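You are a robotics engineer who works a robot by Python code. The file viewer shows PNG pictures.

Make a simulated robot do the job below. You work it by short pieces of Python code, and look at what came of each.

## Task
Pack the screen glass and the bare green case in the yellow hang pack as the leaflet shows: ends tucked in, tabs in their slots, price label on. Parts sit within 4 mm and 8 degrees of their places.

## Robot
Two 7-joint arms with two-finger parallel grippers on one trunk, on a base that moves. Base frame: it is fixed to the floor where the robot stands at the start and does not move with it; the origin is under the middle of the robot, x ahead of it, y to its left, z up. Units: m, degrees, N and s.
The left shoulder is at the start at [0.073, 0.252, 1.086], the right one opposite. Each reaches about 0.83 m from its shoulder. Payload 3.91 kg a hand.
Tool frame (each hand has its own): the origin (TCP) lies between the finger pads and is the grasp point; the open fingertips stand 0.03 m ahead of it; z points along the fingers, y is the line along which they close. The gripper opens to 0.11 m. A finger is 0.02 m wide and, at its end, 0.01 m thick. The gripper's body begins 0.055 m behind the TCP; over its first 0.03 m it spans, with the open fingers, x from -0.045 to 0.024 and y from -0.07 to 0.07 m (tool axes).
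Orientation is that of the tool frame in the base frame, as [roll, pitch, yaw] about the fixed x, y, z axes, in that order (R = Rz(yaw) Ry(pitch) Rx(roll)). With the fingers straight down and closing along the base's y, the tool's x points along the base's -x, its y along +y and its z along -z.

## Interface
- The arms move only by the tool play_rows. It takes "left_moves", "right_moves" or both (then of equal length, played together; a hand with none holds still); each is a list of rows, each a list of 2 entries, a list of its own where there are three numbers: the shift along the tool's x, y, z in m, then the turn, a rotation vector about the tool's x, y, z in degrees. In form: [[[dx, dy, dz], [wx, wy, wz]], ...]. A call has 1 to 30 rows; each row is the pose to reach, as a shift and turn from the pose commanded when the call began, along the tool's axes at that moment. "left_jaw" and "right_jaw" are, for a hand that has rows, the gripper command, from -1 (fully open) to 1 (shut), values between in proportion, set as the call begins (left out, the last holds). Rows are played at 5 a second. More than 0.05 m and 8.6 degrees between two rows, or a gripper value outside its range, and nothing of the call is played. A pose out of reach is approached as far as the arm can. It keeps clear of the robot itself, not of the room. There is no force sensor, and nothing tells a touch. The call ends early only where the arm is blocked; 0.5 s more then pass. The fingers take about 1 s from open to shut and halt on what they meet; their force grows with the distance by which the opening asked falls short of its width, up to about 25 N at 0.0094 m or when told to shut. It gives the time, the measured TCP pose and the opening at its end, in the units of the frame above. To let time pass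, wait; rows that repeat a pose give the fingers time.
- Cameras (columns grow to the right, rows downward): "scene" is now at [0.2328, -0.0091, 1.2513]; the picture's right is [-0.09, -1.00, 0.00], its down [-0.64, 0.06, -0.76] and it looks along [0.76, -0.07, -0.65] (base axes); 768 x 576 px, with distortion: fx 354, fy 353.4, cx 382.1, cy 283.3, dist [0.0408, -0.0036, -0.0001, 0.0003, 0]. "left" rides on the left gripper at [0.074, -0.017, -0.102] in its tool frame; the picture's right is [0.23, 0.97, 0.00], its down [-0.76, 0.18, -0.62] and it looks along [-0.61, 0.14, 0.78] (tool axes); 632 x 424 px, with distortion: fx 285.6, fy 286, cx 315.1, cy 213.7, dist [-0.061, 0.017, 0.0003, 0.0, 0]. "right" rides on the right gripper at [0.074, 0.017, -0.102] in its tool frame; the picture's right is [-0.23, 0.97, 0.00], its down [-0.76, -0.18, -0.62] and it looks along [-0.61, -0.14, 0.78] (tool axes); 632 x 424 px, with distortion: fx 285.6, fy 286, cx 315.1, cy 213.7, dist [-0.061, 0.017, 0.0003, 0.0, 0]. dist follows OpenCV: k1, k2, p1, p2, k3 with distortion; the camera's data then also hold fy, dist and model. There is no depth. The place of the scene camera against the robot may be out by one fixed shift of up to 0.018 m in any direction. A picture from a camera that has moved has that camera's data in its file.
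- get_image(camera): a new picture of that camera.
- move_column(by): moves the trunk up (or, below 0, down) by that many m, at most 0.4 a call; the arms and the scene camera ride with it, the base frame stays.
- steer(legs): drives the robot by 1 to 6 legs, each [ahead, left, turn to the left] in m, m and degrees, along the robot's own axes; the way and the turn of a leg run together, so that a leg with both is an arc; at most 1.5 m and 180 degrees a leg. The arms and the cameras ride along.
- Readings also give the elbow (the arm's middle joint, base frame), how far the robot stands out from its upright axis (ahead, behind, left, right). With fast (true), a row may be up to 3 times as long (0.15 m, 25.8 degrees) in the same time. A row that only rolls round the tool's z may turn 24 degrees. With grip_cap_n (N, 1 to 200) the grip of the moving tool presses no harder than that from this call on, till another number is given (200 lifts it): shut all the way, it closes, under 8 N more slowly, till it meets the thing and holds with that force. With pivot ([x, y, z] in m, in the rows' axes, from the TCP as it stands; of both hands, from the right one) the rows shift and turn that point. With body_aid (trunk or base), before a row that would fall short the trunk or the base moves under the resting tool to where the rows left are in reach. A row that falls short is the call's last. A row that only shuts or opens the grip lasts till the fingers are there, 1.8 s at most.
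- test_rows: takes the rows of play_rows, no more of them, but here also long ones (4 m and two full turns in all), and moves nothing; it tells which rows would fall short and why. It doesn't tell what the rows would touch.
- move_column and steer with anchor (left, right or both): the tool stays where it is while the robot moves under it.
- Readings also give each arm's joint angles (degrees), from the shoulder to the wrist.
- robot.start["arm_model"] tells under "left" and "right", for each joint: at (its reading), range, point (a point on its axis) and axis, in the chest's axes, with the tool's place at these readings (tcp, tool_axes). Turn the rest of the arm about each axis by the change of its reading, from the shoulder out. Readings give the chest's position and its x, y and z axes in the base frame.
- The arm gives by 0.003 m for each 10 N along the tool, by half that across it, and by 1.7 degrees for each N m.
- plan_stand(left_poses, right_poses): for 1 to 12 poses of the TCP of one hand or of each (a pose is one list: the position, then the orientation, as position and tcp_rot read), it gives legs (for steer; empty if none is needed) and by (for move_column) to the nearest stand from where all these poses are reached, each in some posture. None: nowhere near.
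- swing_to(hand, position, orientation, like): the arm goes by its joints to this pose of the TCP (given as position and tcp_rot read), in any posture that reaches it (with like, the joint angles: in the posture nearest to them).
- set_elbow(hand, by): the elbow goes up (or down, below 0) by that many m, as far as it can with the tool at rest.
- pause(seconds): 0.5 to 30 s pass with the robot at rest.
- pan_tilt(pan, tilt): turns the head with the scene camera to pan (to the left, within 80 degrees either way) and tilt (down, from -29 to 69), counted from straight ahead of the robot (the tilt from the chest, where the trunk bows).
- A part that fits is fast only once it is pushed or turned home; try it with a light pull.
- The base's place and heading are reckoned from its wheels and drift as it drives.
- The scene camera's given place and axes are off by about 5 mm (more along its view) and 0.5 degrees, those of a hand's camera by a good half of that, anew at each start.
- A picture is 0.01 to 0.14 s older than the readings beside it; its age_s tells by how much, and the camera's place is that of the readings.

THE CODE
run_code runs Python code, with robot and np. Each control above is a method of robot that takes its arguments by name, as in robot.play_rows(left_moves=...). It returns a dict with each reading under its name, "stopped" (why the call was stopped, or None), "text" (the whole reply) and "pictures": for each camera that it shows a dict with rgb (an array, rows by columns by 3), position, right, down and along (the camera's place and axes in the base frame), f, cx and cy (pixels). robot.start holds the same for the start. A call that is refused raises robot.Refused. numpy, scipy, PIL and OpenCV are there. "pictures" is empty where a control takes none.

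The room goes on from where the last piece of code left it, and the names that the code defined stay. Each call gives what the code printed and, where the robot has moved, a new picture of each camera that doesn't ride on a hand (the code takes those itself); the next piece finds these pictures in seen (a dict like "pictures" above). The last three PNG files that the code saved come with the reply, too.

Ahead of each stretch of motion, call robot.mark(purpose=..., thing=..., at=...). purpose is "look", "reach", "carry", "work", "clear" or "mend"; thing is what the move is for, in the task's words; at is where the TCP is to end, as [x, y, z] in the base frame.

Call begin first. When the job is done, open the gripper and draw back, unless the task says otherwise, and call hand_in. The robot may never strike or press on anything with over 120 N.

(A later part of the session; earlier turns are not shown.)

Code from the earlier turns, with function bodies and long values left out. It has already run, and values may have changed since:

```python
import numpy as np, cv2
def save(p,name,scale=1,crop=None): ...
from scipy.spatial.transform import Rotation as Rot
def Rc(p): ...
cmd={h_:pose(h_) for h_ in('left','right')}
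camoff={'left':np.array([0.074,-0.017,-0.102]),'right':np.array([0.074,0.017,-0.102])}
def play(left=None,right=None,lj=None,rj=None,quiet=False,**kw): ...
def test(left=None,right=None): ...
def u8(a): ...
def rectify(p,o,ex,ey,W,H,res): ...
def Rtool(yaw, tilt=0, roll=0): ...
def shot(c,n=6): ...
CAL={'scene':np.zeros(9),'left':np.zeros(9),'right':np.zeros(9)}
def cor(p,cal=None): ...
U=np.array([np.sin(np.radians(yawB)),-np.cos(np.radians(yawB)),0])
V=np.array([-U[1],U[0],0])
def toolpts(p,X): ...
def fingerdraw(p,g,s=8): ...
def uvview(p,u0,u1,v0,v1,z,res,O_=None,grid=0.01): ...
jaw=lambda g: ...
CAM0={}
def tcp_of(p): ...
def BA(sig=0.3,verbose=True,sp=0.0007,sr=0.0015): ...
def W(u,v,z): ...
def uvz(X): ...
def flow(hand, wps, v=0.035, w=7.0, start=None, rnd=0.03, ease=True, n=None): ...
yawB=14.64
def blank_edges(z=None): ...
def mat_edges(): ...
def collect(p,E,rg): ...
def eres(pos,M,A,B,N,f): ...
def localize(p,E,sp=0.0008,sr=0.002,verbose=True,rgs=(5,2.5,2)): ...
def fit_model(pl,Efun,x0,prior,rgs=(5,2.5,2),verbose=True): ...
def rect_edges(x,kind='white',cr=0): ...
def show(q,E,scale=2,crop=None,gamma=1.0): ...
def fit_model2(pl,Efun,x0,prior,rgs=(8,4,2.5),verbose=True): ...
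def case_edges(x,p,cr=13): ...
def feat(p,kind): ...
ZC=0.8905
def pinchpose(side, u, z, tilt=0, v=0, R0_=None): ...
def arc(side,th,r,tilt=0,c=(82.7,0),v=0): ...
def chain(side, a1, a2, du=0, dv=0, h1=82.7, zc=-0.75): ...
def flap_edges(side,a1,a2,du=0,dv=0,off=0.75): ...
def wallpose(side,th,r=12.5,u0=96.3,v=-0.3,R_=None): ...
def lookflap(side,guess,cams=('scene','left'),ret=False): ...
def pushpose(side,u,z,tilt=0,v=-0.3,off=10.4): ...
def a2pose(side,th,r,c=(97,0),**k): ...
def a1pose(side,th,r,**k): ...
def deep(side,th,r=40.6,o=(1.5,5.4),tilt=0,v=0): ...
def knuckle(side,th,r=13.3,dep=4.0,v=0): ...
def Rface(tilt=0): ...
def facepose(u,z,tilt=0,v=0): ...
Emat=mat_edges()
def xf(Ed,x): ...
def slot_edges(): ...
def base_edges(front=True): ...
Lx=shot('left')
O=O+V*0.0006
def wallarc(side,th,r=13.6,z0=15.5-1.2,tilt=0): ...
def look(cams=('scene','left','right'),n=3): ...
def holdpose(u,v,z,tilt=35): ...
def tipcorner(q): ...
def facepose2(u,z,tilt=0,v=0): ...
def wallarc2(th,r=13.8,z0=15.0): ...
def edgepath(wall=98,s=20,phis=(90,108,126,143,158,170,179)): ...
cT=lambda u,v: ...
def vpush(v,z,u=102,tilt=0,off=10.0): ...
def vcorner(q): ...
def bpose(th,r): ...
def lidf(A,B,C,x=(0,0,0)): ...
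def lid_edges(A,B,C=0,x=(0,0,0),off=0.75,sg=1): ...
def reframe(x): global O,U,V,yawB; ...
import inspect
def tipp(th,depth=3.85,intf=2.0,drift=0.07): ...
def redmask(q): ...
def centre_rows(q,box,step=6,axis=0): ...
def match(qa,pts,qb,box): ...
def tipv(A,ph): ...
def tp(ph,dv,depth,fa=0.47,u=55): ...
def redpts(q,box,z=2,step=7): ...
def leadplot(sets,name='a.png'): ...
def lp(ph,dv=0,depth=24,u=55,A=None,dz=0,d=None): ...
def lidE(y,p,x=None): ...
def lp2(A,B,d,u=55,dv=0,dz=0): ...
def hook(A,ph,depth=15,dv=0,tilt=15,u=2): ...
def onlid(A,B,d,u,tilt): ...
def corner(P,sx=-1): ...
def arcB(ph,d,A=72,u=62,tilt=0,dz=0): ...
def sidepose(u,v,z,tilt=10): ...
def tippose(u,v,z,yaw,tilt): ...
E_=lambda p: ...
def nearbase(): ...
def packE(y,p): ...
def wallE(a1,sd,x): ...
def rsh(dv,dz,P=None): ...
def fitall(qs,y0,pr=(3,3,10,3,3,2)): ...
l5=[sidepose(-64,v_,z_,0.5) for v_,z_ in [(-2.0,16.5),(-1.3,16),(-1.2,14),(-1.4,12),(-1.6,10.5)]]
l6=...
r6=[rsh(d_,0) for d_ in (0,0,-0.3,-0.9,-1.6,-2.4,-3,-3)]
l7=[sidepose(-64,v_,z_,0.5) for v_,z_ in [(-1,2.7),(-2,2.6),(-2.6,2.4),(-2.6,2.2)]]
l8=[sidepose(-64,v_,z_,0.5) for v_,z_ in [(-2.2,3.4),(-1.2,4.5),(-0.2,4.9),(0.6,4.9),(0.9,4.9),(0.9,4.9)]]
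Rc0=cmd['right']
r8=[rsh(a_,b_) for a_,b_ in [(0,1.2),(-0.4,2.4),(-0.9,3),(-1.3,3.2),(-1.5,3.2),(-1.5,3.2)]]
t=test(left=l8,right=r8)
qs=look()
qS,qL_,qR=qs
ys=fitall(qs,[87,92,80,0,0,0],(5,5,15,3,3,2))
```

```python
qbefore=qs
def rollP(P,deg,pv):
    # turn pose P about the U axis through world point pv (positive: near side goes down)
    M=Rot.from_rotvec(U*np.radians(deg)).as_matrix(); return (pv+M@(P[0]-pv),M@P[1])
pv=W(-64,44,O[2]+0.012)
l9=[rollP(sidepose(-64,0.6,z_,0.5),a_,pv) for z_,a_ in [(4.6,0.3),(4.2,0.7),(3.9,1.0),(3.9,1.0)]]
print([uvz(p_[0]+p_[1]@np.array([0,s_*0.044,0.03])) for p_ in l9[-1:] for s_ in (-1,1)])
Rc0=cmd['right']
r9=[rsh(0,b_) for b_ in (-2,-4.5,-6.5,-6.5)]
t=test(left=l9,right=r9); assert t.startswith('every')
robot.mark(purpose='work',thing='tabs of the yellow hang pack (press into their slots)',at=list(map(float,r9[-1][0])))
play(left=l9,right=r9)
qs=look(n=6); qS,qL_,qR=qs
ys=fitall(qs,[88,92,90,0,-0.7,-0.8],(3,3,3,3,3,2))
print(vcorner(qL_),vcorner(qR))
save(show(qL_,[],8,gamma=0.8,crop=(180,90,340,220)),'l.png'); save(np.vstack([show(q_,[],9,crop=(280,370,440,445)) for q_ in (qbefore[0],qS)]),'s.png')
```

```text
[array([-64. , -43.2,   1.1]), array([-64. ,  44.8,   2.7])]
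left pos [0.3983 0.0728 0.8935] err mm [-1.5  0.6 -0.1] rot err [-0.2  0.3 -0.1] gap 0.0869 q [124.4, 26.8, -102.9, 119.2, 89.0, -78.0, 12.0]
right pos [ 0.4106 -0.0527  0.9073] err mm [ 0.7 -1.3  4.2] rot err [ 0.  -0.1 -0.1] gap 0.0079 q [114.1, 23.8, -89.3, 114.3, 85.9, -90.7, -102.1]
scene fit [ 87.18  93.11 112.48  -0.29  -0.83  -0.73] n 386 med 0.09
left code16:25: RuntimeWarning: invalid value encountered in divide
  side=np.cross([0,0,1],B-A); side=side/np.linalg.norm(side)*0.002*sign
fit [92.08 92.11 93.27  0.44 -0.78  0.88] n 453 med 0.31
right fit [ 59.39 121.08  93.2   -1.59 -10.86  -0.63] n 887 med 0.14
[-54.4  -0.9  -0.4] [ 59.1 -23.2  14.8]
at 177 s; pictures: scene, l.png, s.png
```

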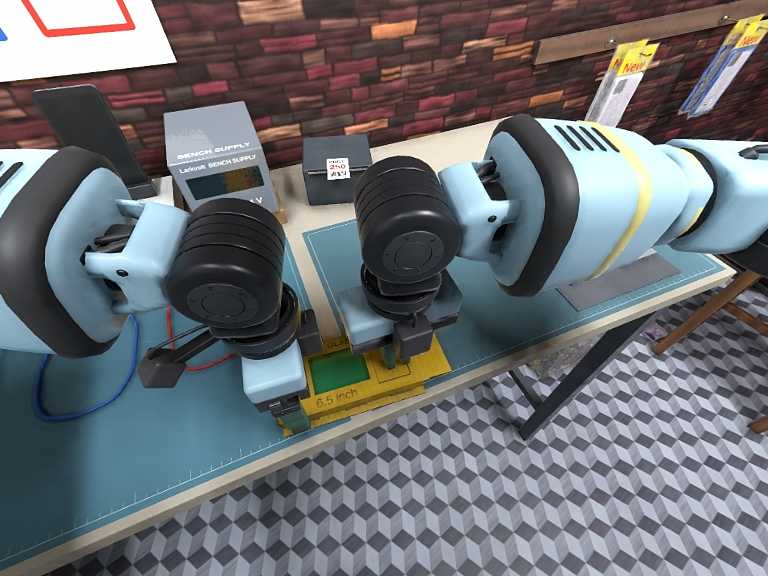

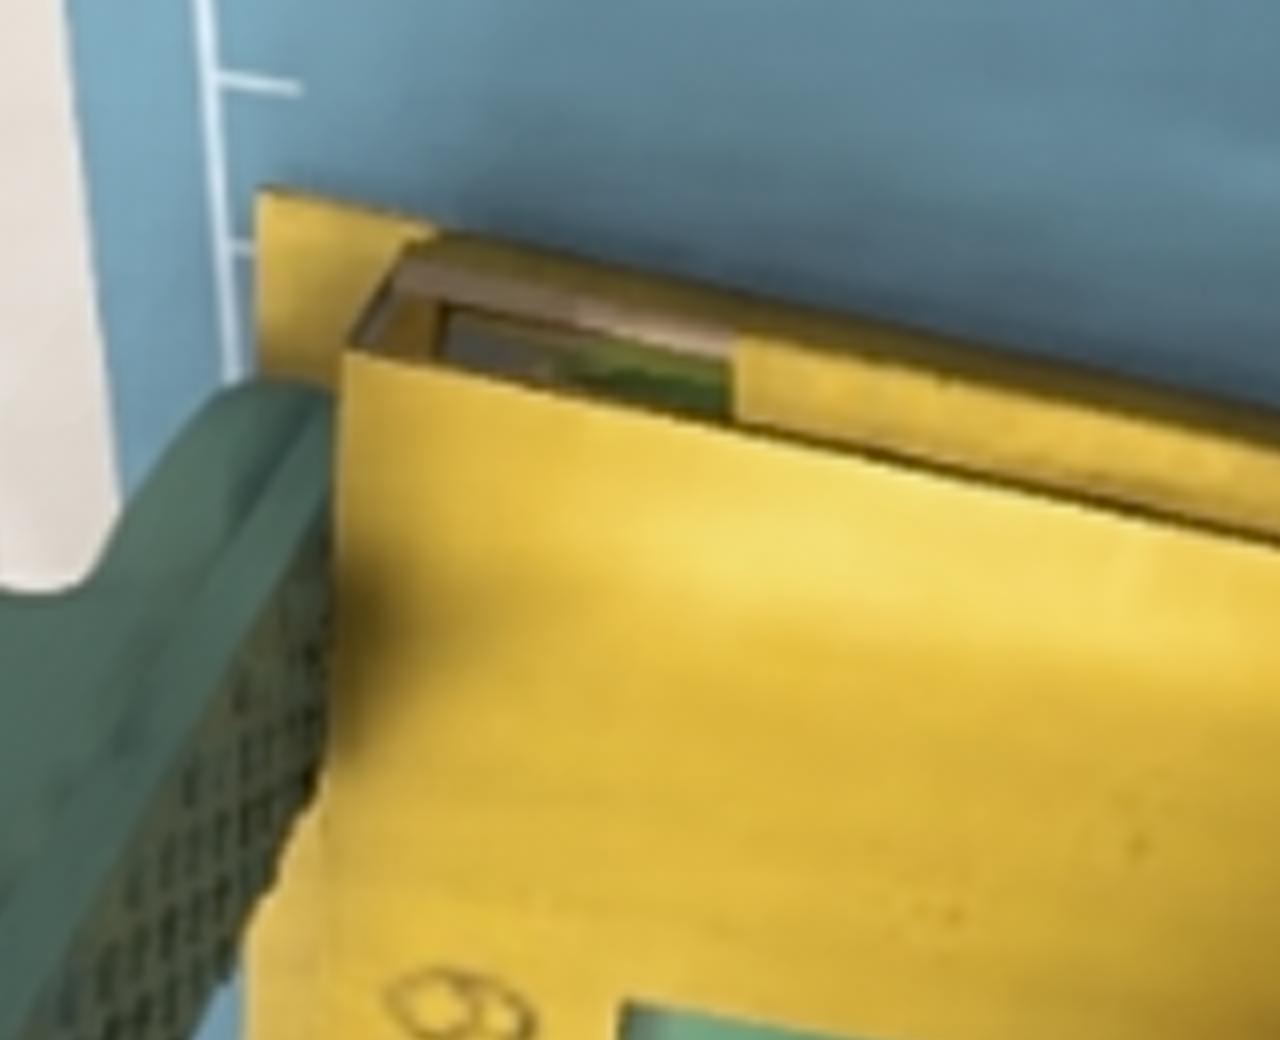

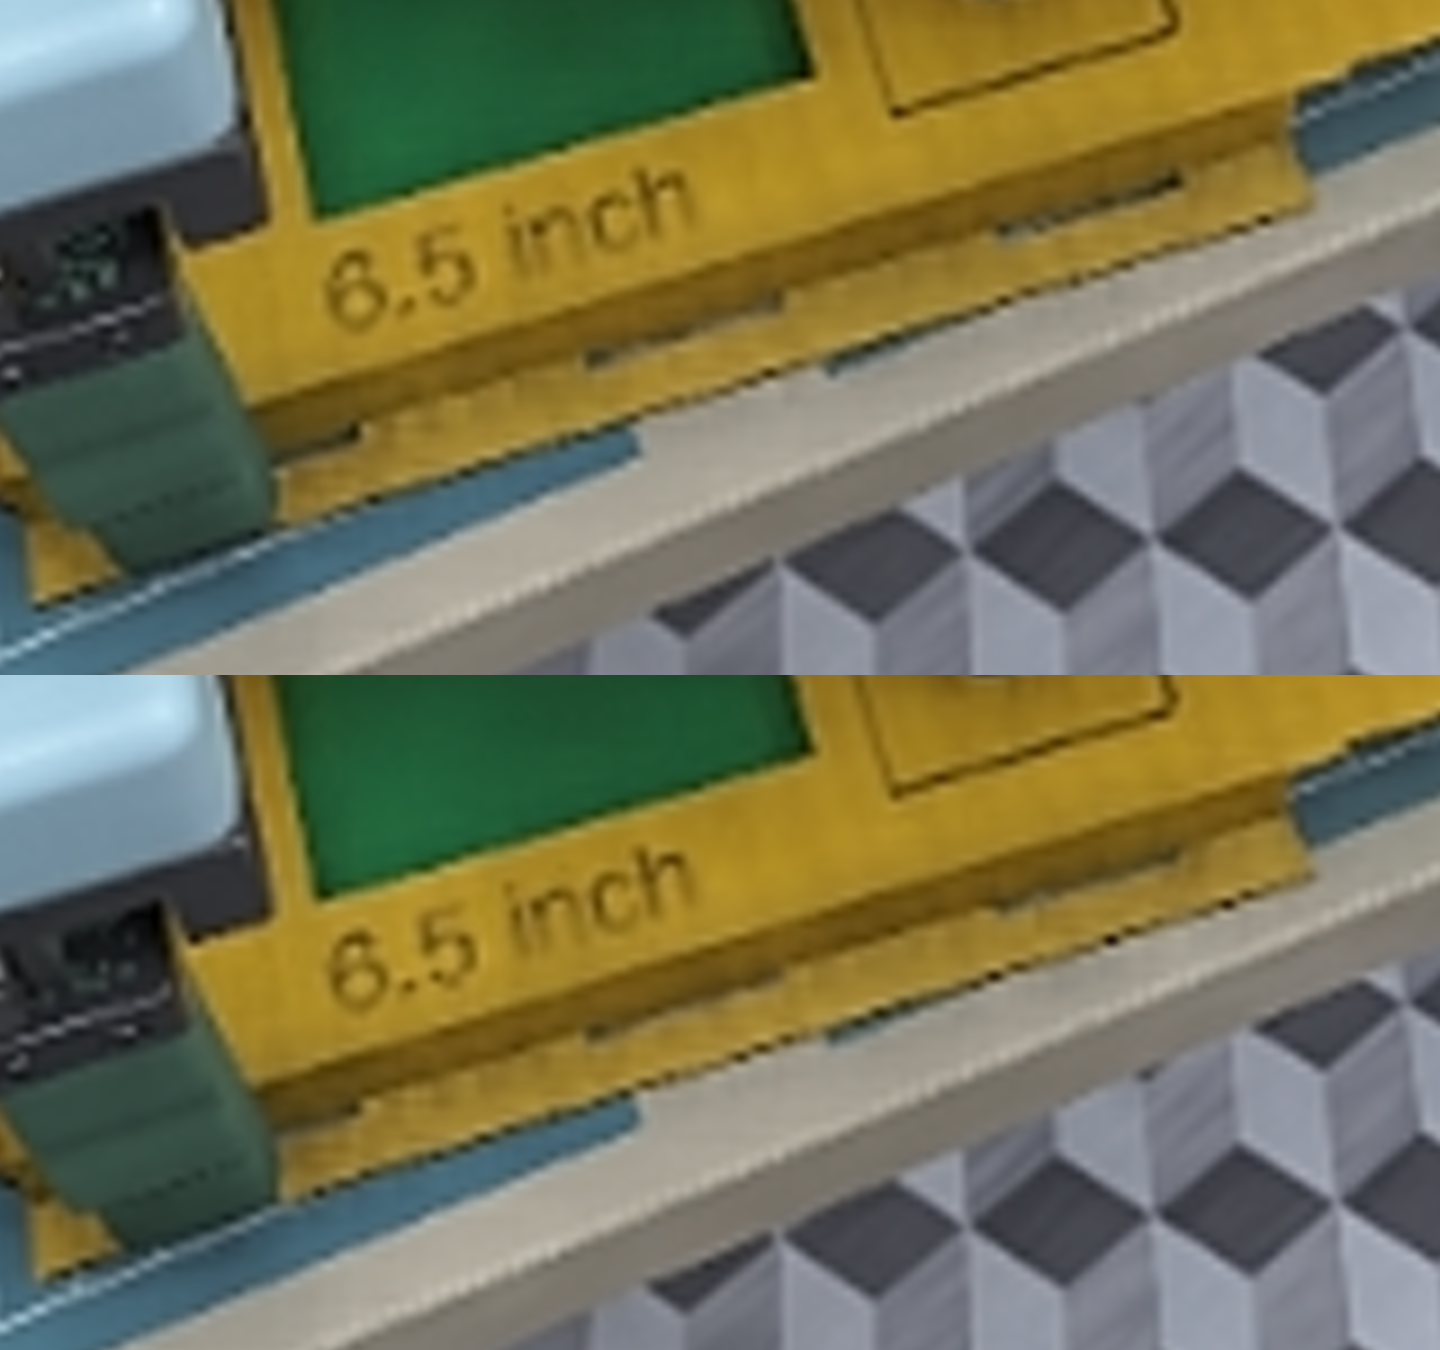

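```python
reframe(ys['scene'][3:]); print(O,yawB)
def closedE():
    f=lidf(88,92.4,90)
    out=[]
    def add(pts,s=1):
        P=[f(u,v,-0.75,1) for u,v in pts]; out.extend([(a,b,'yellow',-s) for a,b in zip(P,P[1:])])
    add([(-83,145.4),(-83,59.4)]); add([(-41.7,78.5),(24.2,78.5),(24.2,126.5),(-41.7,126.5),(-41.7,78.5)],-1)
    add([(83,59.4),(119,59.4),(119,145.5),(83,145.5)]); add([(-55,58.7),(83,58.7)])
    return out
ql=localize(shot('left',12),Emat+closedE()+nearbase(),sp=0.001,sr=0.002,rgs=(6,4,2.5))
print(vcorner(ql),uvz(ql['position']))
def bright(im,g=0.55): return u8(255*(im/255.)**g)
save(show(ql,closedE()+nearbase(),5,gamma=0.6,crop=(190,90,450,250)),'l.png')
a=bright(uvview(ql,-0.095,-0.06,-0.055,0.055,O[2]+0.0105,0.0001)); b=bright(uvview(ql,-0.095,-0.06,-0.055,0.055,O[2]+0.002,0.0001))
save(np.hstack([a,b]),'a.png')
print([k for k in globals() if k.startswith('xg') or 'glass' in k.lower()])
```

```text
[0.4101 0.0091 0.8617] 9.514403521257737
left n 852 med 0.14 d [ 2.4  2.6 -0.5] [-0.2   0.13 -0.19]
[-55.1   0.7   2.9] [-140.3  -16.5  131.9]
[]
at 177 s; pictures: l.png, a.png
```

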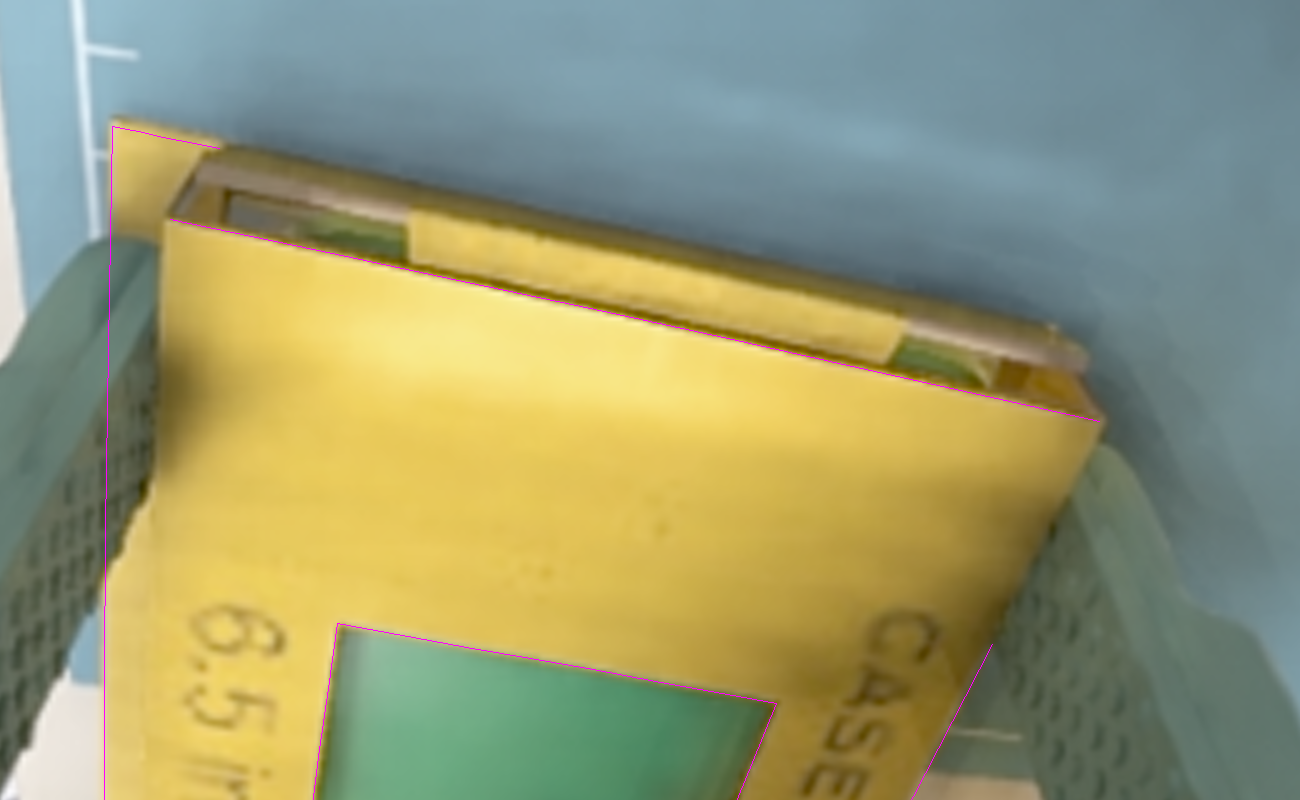

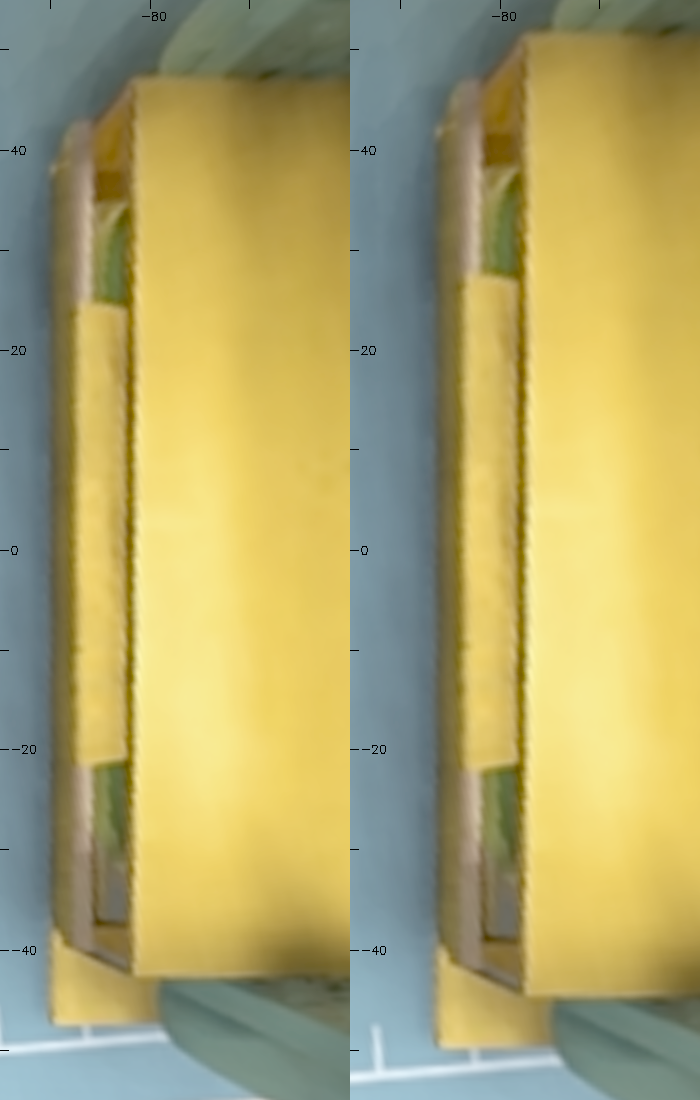

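```python
def uv2(q,u0,u1,v0,v1,z,res,g=0.6):
    o=W(u0,v1,O[2]+z/1000); im=bright(rectify(q,o,U,-V,(u1-u0)/1000,(v1-v0)/1000,res/1000),g).copy()
    for u in np.arange(np.ceil(u0/5),u1/5)*5:
        x_=int((u-u0)/res); cv2.line(im,(x_,0),(x_,8),(0,0,0),1)
        if u%10==0: cv2.putText(im,str(int(u)),(x_-12,20),0,0.4,(0,0,0),1)
    for v in np.arange(np.ceil(v0/5),v1/5)*5:
        y_=int((v1-v)/res); cv2.line(im,(0,y_),(8,y_),(0,0,0),1)
        if v%10==0: cv2.putText(im,str(int(v)),(10,y_+4),0,0.4,(0,0,0),1)
    return im
save(np.hstack([uv2(ql,-92,-70,-55,50,z_,0.1) for z_ in (0,2,5,8,11.7,15.8)]),'a.png')
# reference: the case and glass seen earlier from above
for nm in ('S13','Sx','q13','Lx','Rx_','q10','q12'):
    p_=globals()[nm]; print(nm,p_.get('cam'),uvz(p_['position']))
```

```text
S13 scene [ -10.4 -194.   389.1]
Sx scene [ -10.5 -195.4  391.4]
q13 left [-171.5  -12.7  128.8]
Lx left [-74.5 -62.2 174.3]
Rx_ right [115.4  11.7 143.3]
q10 left [-207.8  -15.8  129.9]
q12 left [-171.7  -12.9  128.9]
at 177 s; pictures: a.png
```

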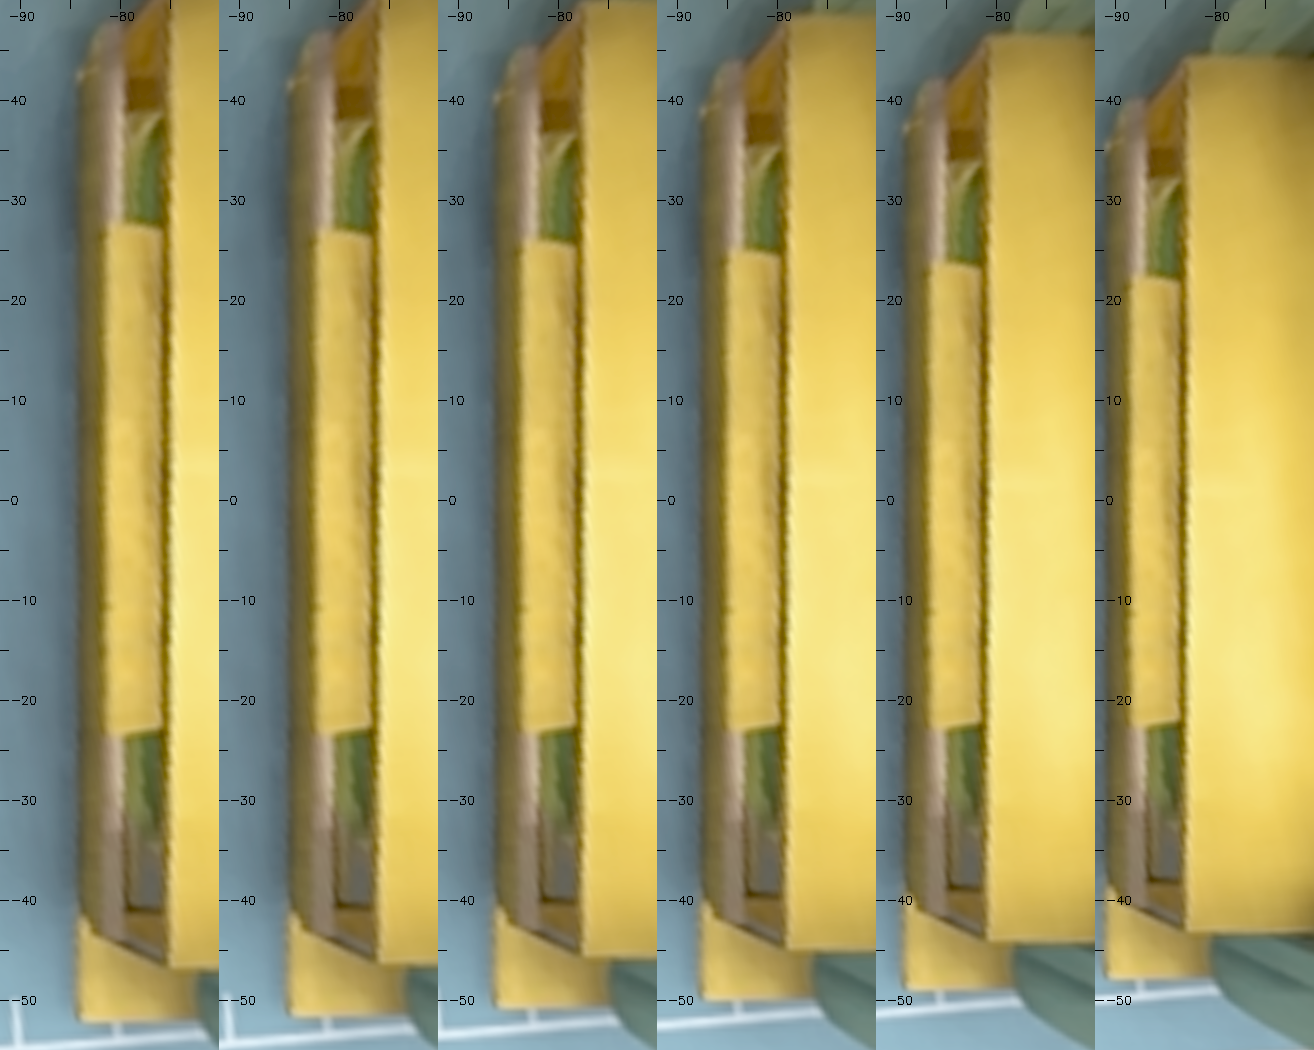

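```python
qr=localize(shot('right',12),Emat+closedE(),sp=0.001,sr=0.002,rgs=(6,4,2.5))
print(vcorner(qr))
save(uv2(qr,-60,35,-35,35,11.7,0.08,g=0.7),'a.png')
save(show(ql,[],14,gamma=0.55,crop=(222,118,292,152)),'b.png')
save(show(ql,[],14,gamma=0.55,crop=(352,145,422,182)),'c.png')
```

```text
right n 1159 med 0.13 d [ 2.5 -0.2 -1.3] [ 0.02  0.15 -0.15]
[ 60.9 -19.6  17.2]
at 177 s; pictures: a.png, b.png, c.png
```

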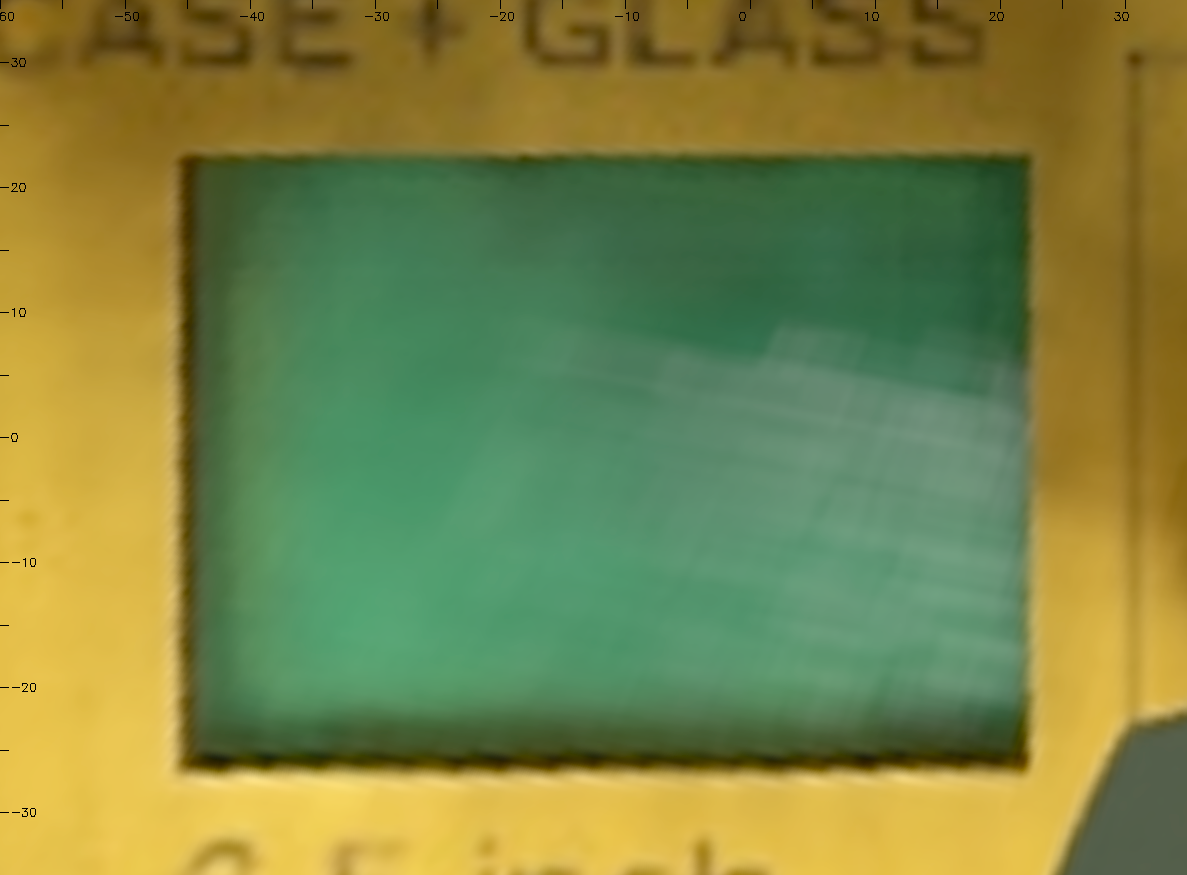

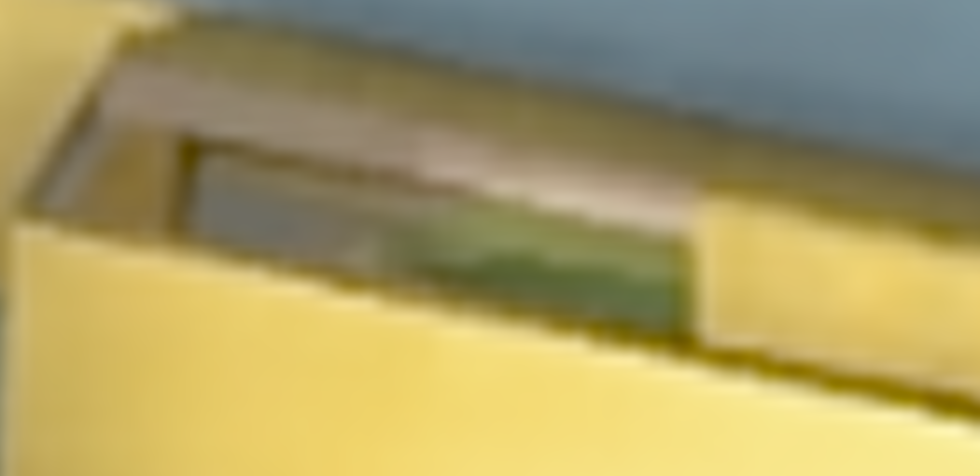

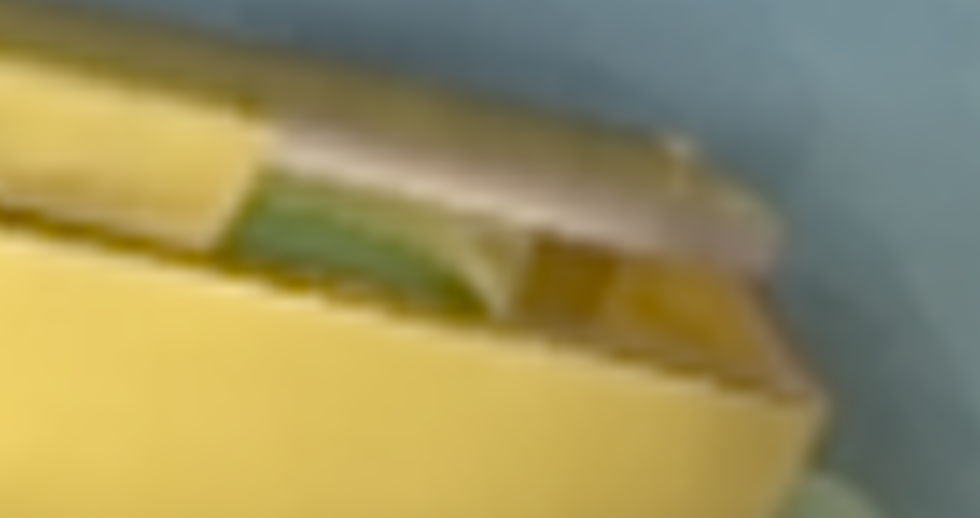

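```python
names=['R3','R4','R5','R6','R7','R8','R9','R10','R11','R12','Rx_','Lx','L5','L6','L7','L8']
th=[cv2.putText(cv2.resize(u8(globals()[n_]['rgb']),(380,255)),n_,(5,20),0,0.7,(255,0,0),2) for n_ in names]
save(np.vstack([np.hstack(th[i:i+4]) for i in range(0,16,4)]),'a.png')
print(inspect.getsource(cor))
```

```text
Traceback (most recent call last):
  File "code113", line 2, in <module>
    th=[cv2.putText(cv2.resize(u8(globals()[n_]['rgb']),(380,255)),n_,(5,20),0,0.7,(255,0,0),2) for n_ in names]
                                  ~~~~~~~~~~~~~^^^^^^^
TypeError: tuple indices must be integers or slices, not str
at 177 s; pictures: none, as the robot has not moved
```

```python
names=[n_ for n_ in ['R3','R4','R5','R6','R7','R8','R9','R10','R11','R12','Rx_','Lx','L4','L5','L6','L7','L8','L9','S8','S9'] if isinstance(globals().get(n_),dict)][:16]
th=[cv2.putText(cv2.resize(u8(globals()[n_]['rgb']),(380,255)),n_,(5,20),0,0.7,(255,0,0),2) for n_ in names]
th+=[th[0]*0]*(16-len(th))
save(np.vstack([np.hstack(th[i:i+4]) for i in range(0,16,4)]),'a.png')
```

```text
at 177 s; pictures: a.png
```

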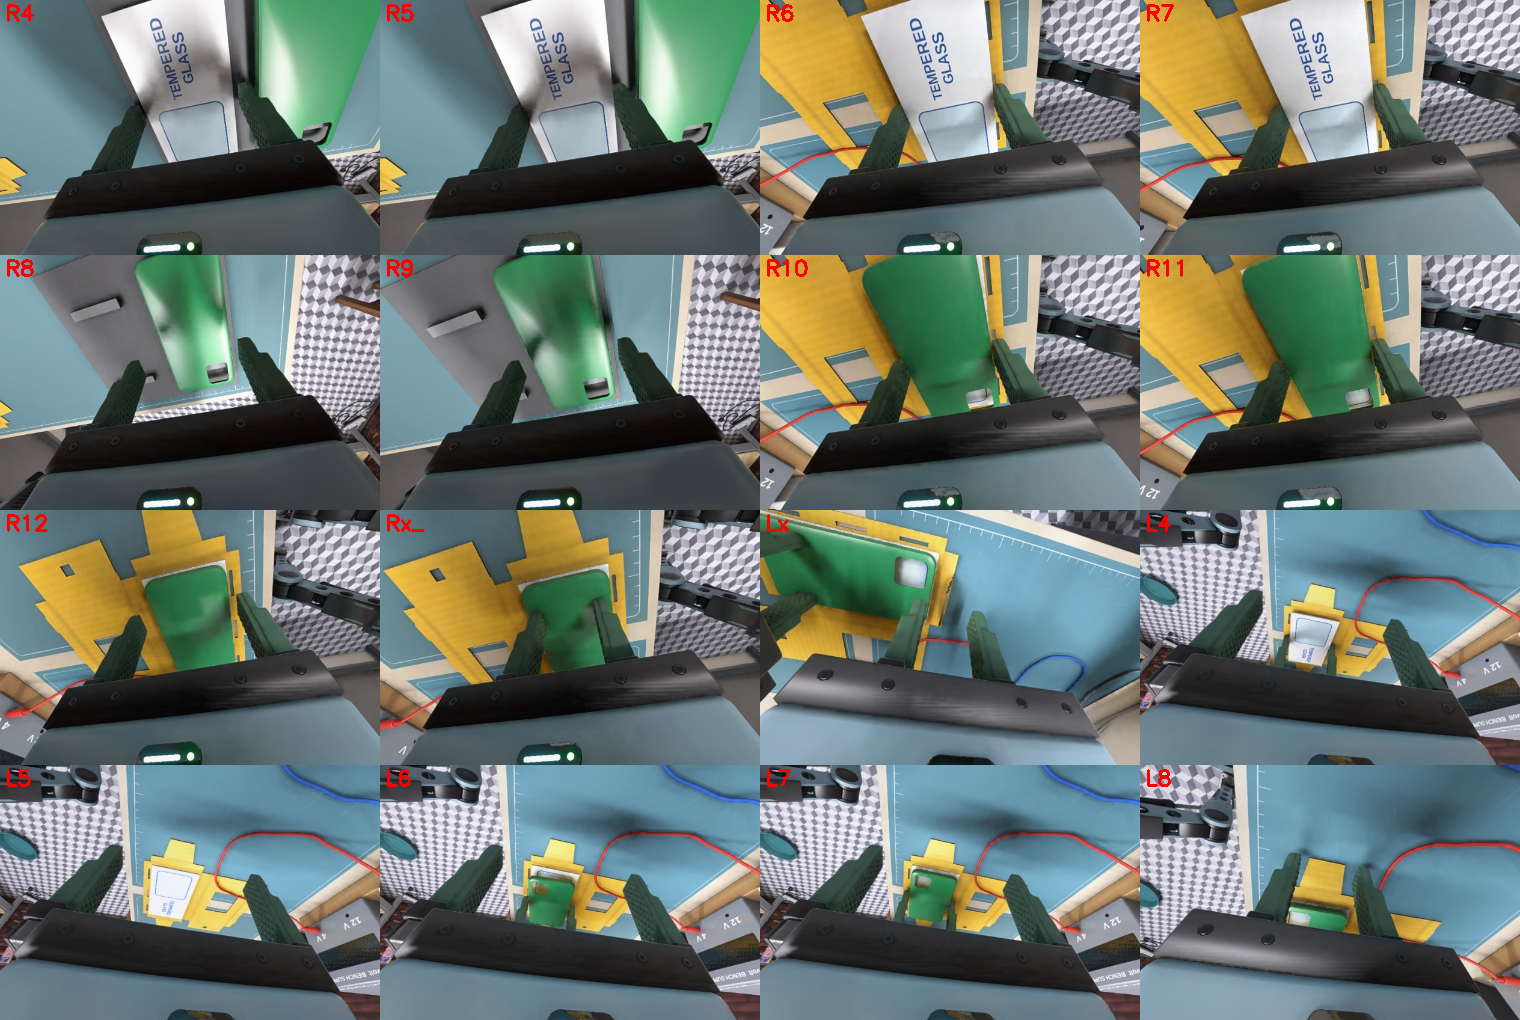

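```python
Ocur=(O.copy(),yawB)
def setframe(O_,y_):
    global O,yawB
    O=O_.copy(); yawB=y_; reframe((0,0,0))
setframe(np.array([0.4275,0.015,0.8617]),14.7)
qx=localize(Lx,Emat,sp=0.0005,sr=0.001)
xx=fit_model2([qx],lambda x,p:xf(base_edges(False)+slot_edges(),x),[0,0,0],[3,3,2])
reframe(xx)
a=uv2(qx,-100,-20,-55,50,11.7,0.12,g=0.8); b=uv2(qx,-100,-20,-55,50,3,0.12,g=0.8)
save(np.hstack([a,b]),'a.png'); print(uvz(qx['position']))
setframe(*Ocur)
```

```text
left n 316 med 0.07 d [-1.1 -0.1  0.7] [-0.01 -0.02  0.01]
fit [-0.26 -0.   -0.29] n 498 med 0.12
[-79.7 -74.6 173.2]
at 177 s; pictures: a.png
```

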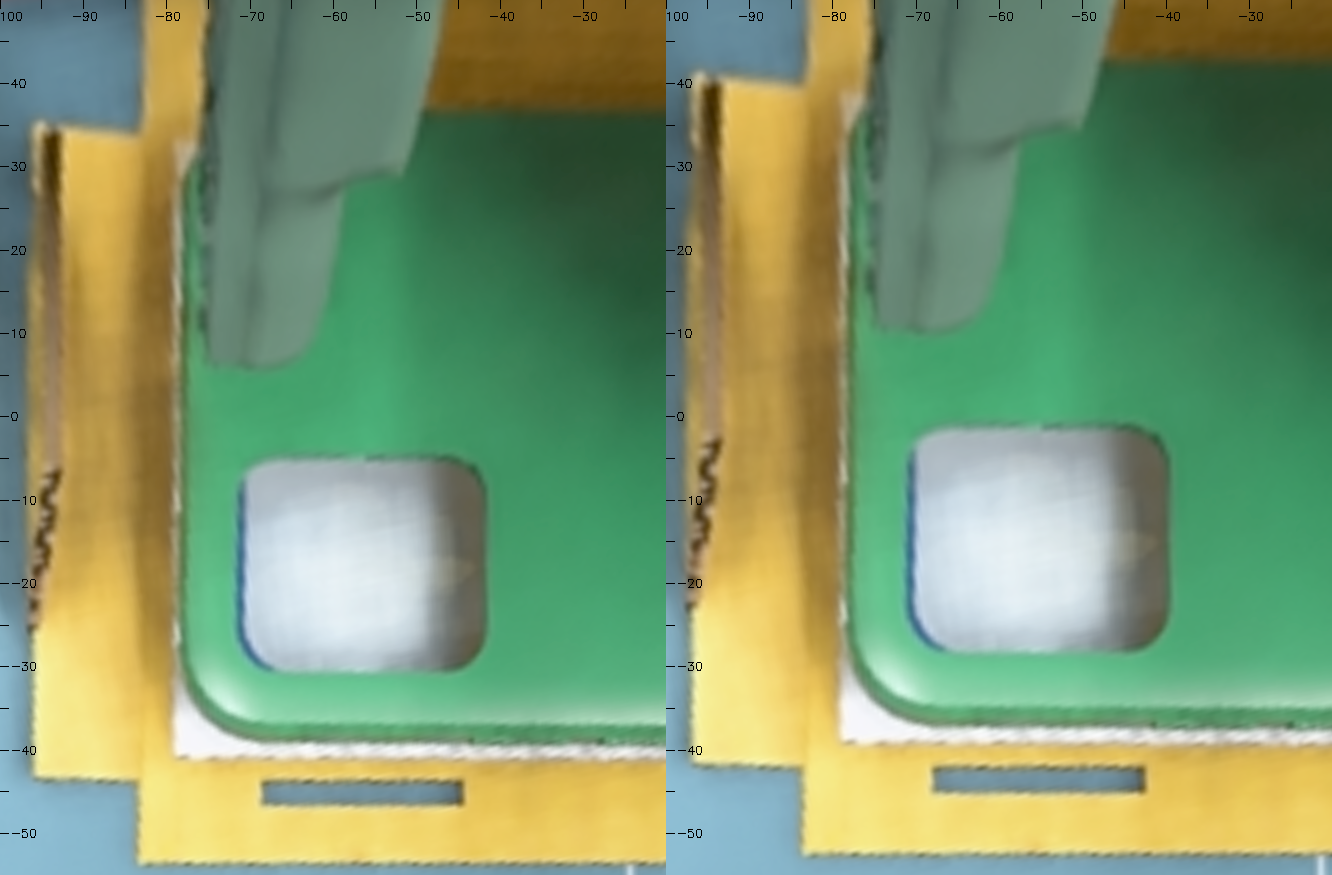

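```python
def winpose(u,v,z,roll=35,half=10.5):
    # right hand, yaw 195, top leaning to the right; (u,v,z): lower outer edge of the fingertips
    R_=Rot.from_rotvec(V*np.radians(roll)).as_matrix()@Rtool(180+yawB,0)
    return W(u,v,ZC-0.03+z/1000)-R_@np.array([0,half/1000,0.03]),R_
P=winpose(14,1,10.6); print(uvz(P[0]),(P[1]@[0,1,0]).round(2),uvz(P[0]+P[1]@np.array([0,-0.07,-0.055])),uvz(P[0]+P[1]@np.array([0,0.07,-0.055])))
rw=flow('right',[rsh(0,12,cmd['right']),winpose(22,1,27,33),winpose(14,1,20),winpose(14,1,13)],v=0.016,w=7,rnd=0.006)+[winpose(14,1,10.6)]
print(len(rw),test(right=rw))
for a_ in rw: print(uvz(a_[0]+a_[1]@np.array([0,0.0105,0.03])),uvz(a_[0]+a_[1]@np.array([0,-0.07,-0.055])))
```

```text
[22.6  1.  40. ] [ 0.14 -0.81 -0.57] [ -3.2   1.  125.2] [111.5   1.   44.9]
10 every row is in reach
[70.1 -9.7 16.9] [-10.3 -14.1 101.9]
[66.7 -8.9 23.2] [-10.1 -12.9 111.4]
[57.9 -7.  23. ] [ -9.2 -10.1 118.9]
[49.  -5.1 23.1] [ -7.5  -7.2 125.6]
[40.1 -3.1 23.6] [ -5.3  -4.4 131.6]
[31.1 -1.1 24.5] [ -2.5  -1.7 136.6]
[22.   0.8 25. ] [  0.4   0.8 140.1]
[14.2  1.  17.3] [ -3.    1.  133.1]
[14.   1.  11.8] [ -3.2   1.  127.6]
[14.   1.   9.4] [ -3.2   1.  125.2]
at 177 s; pictures: scene
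```

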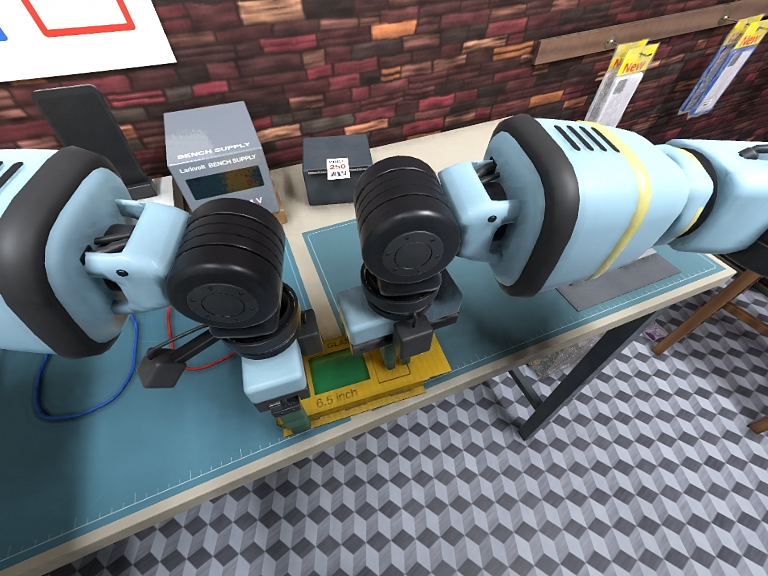

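```python
rw=flow('right',[rsh(0,12,cmd['right']),winpose(22,1,27,33),winpose(14,1,20),winpose(14,1,14.5)],v=0.016,w=7,rnd=0.006)
t=test(right=rw); assert t.startswith('every')
robot.mark(purpose='mend',thing='green case (slide back to its place through the window)',at=list(map(float,rw[-1][0])))
play(right=rw,rj=jaw(0.001))
qr=localize(shot('right',12),Emat+closedE(),sp=0.001,sr=0.002,rgs=(8,5,2.5))
def tipof(q):
    c=CAL[q['cam']]; M=Rc(q)@Rot.from_rotvec(c[3:6]).as_matrix().T; pos=q['position']-M@c[:3]
    R_=M@CAM0[q['cam']][1].T; return pos-R_@camoff[q['cam']],R_
p_,R_=tipof(qr); print(uvz(p_+R_@np.array([0,0.0105,0.03])),uvz(qr['position']))
save(uv2(qr,-60,35,-35,35,11.7,0.08,g=0.7),'a.png'); save(show(qr,closedE(),2,gamma=0.8),'r.png')
```

```text
right pos [ 0.4149 -0.0113  0.9047] err mm [ 0.1  1.8 -0.9] rot err [ 0.3 -0.  -0.2] gap 0.0 q [99.3, 34.3, -78.6, 115.6, 88.8, -64.2, -112.6]
right n 822 med 0.09 d [ 0.8 -0.3 -0.1] [ 0.12 -0.03 -0.2 ]
[14.7  0.8 12.5] [ 98.5  76.4 116.6]
at 179 s; pictures: scene, a.png, r.png
```

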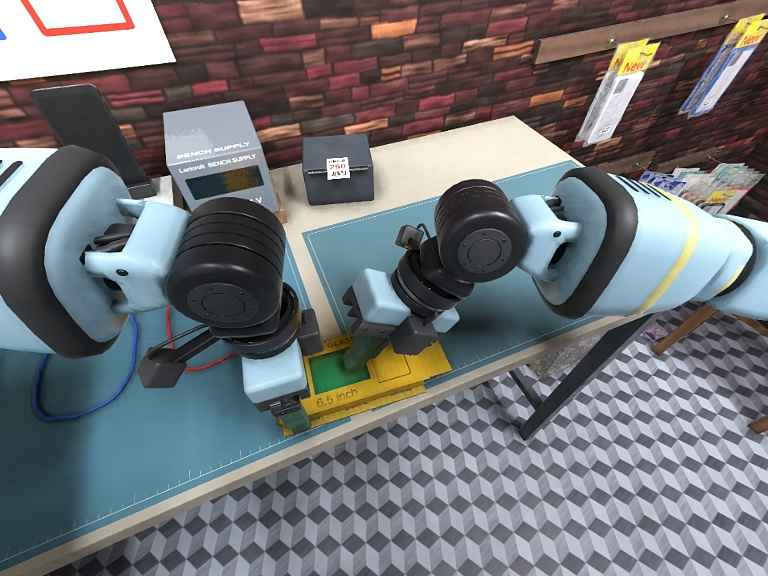

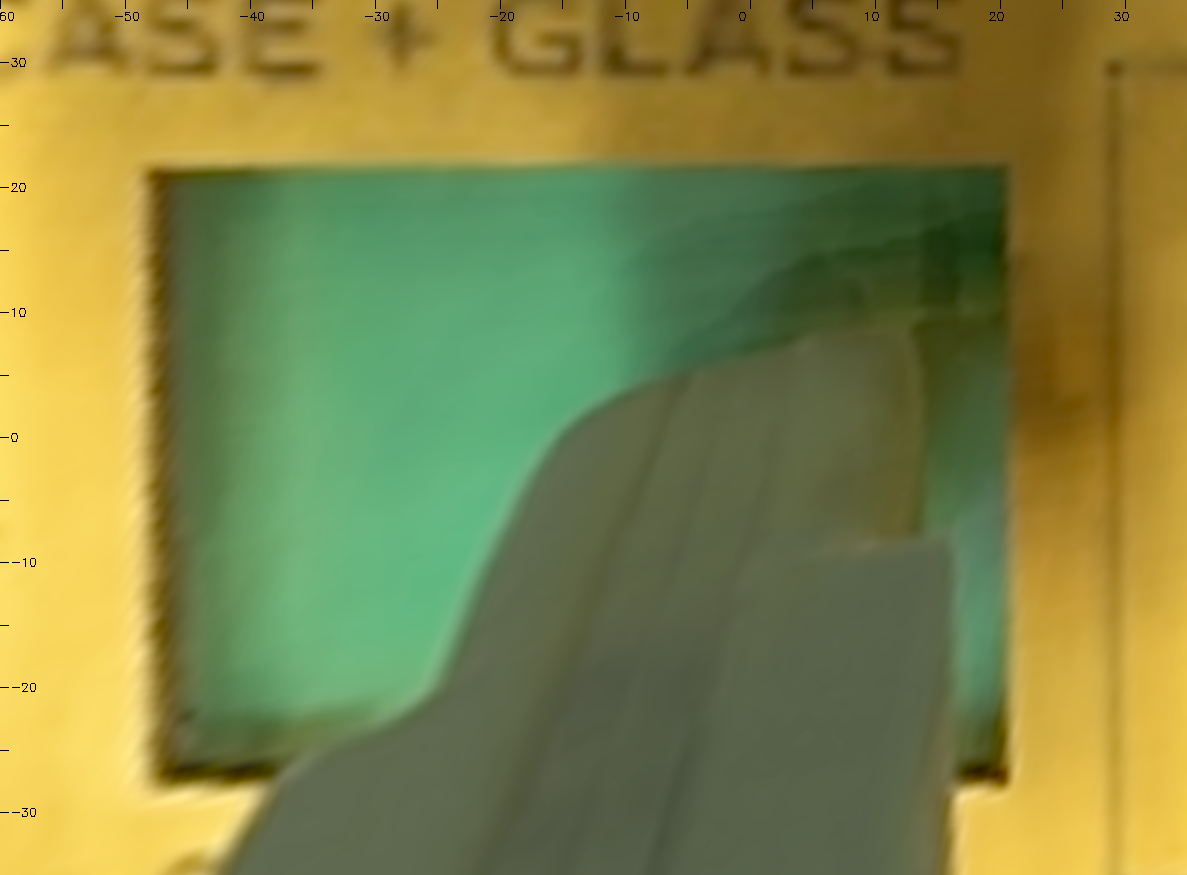

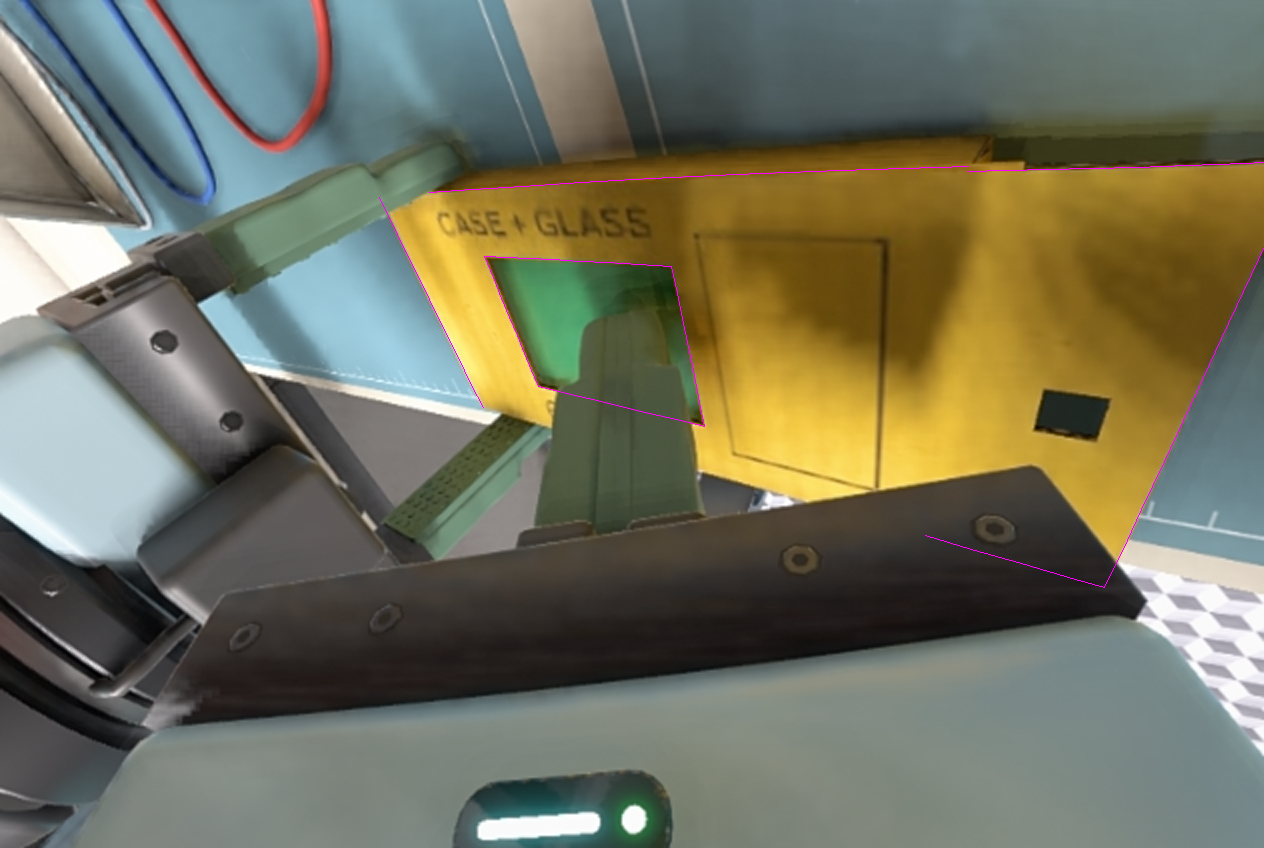

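```python
def enh(q,crop,s=10,g=0.6):
    im=np.clip(q['rgb'][crop[1]:crop[3],crop[0]:crop[2]],0,255).astype(np.float32)
    return cv2.resize(u8(255*(im/255)**g),None,fx=s,fy=s,interpolation=cv2.INTER_LANCZOS4)
qr0=localize(shot('right',30),Emat+closedE(),sp=0.001,sr=0.002,rgs=(8,5,2.5))
ql0=localize(shot('left',30),Emat+closedE()+nearbase(),sp=0.001,sr=0.002,rgs=(6,4,2.5))
save(enh(qr0,(235,120,305,205),12),'a.png')
```

```text
right n 818 med 0.09 d [ 0.9 -0.3 -0.1] [ 0.11 -0.02 -0.2 ]
left n 882 med 0.23 d [-0.3  4.2 -0.9] [-0.65  0.07 -0.38]
at 179 s; pictures: a.png
```

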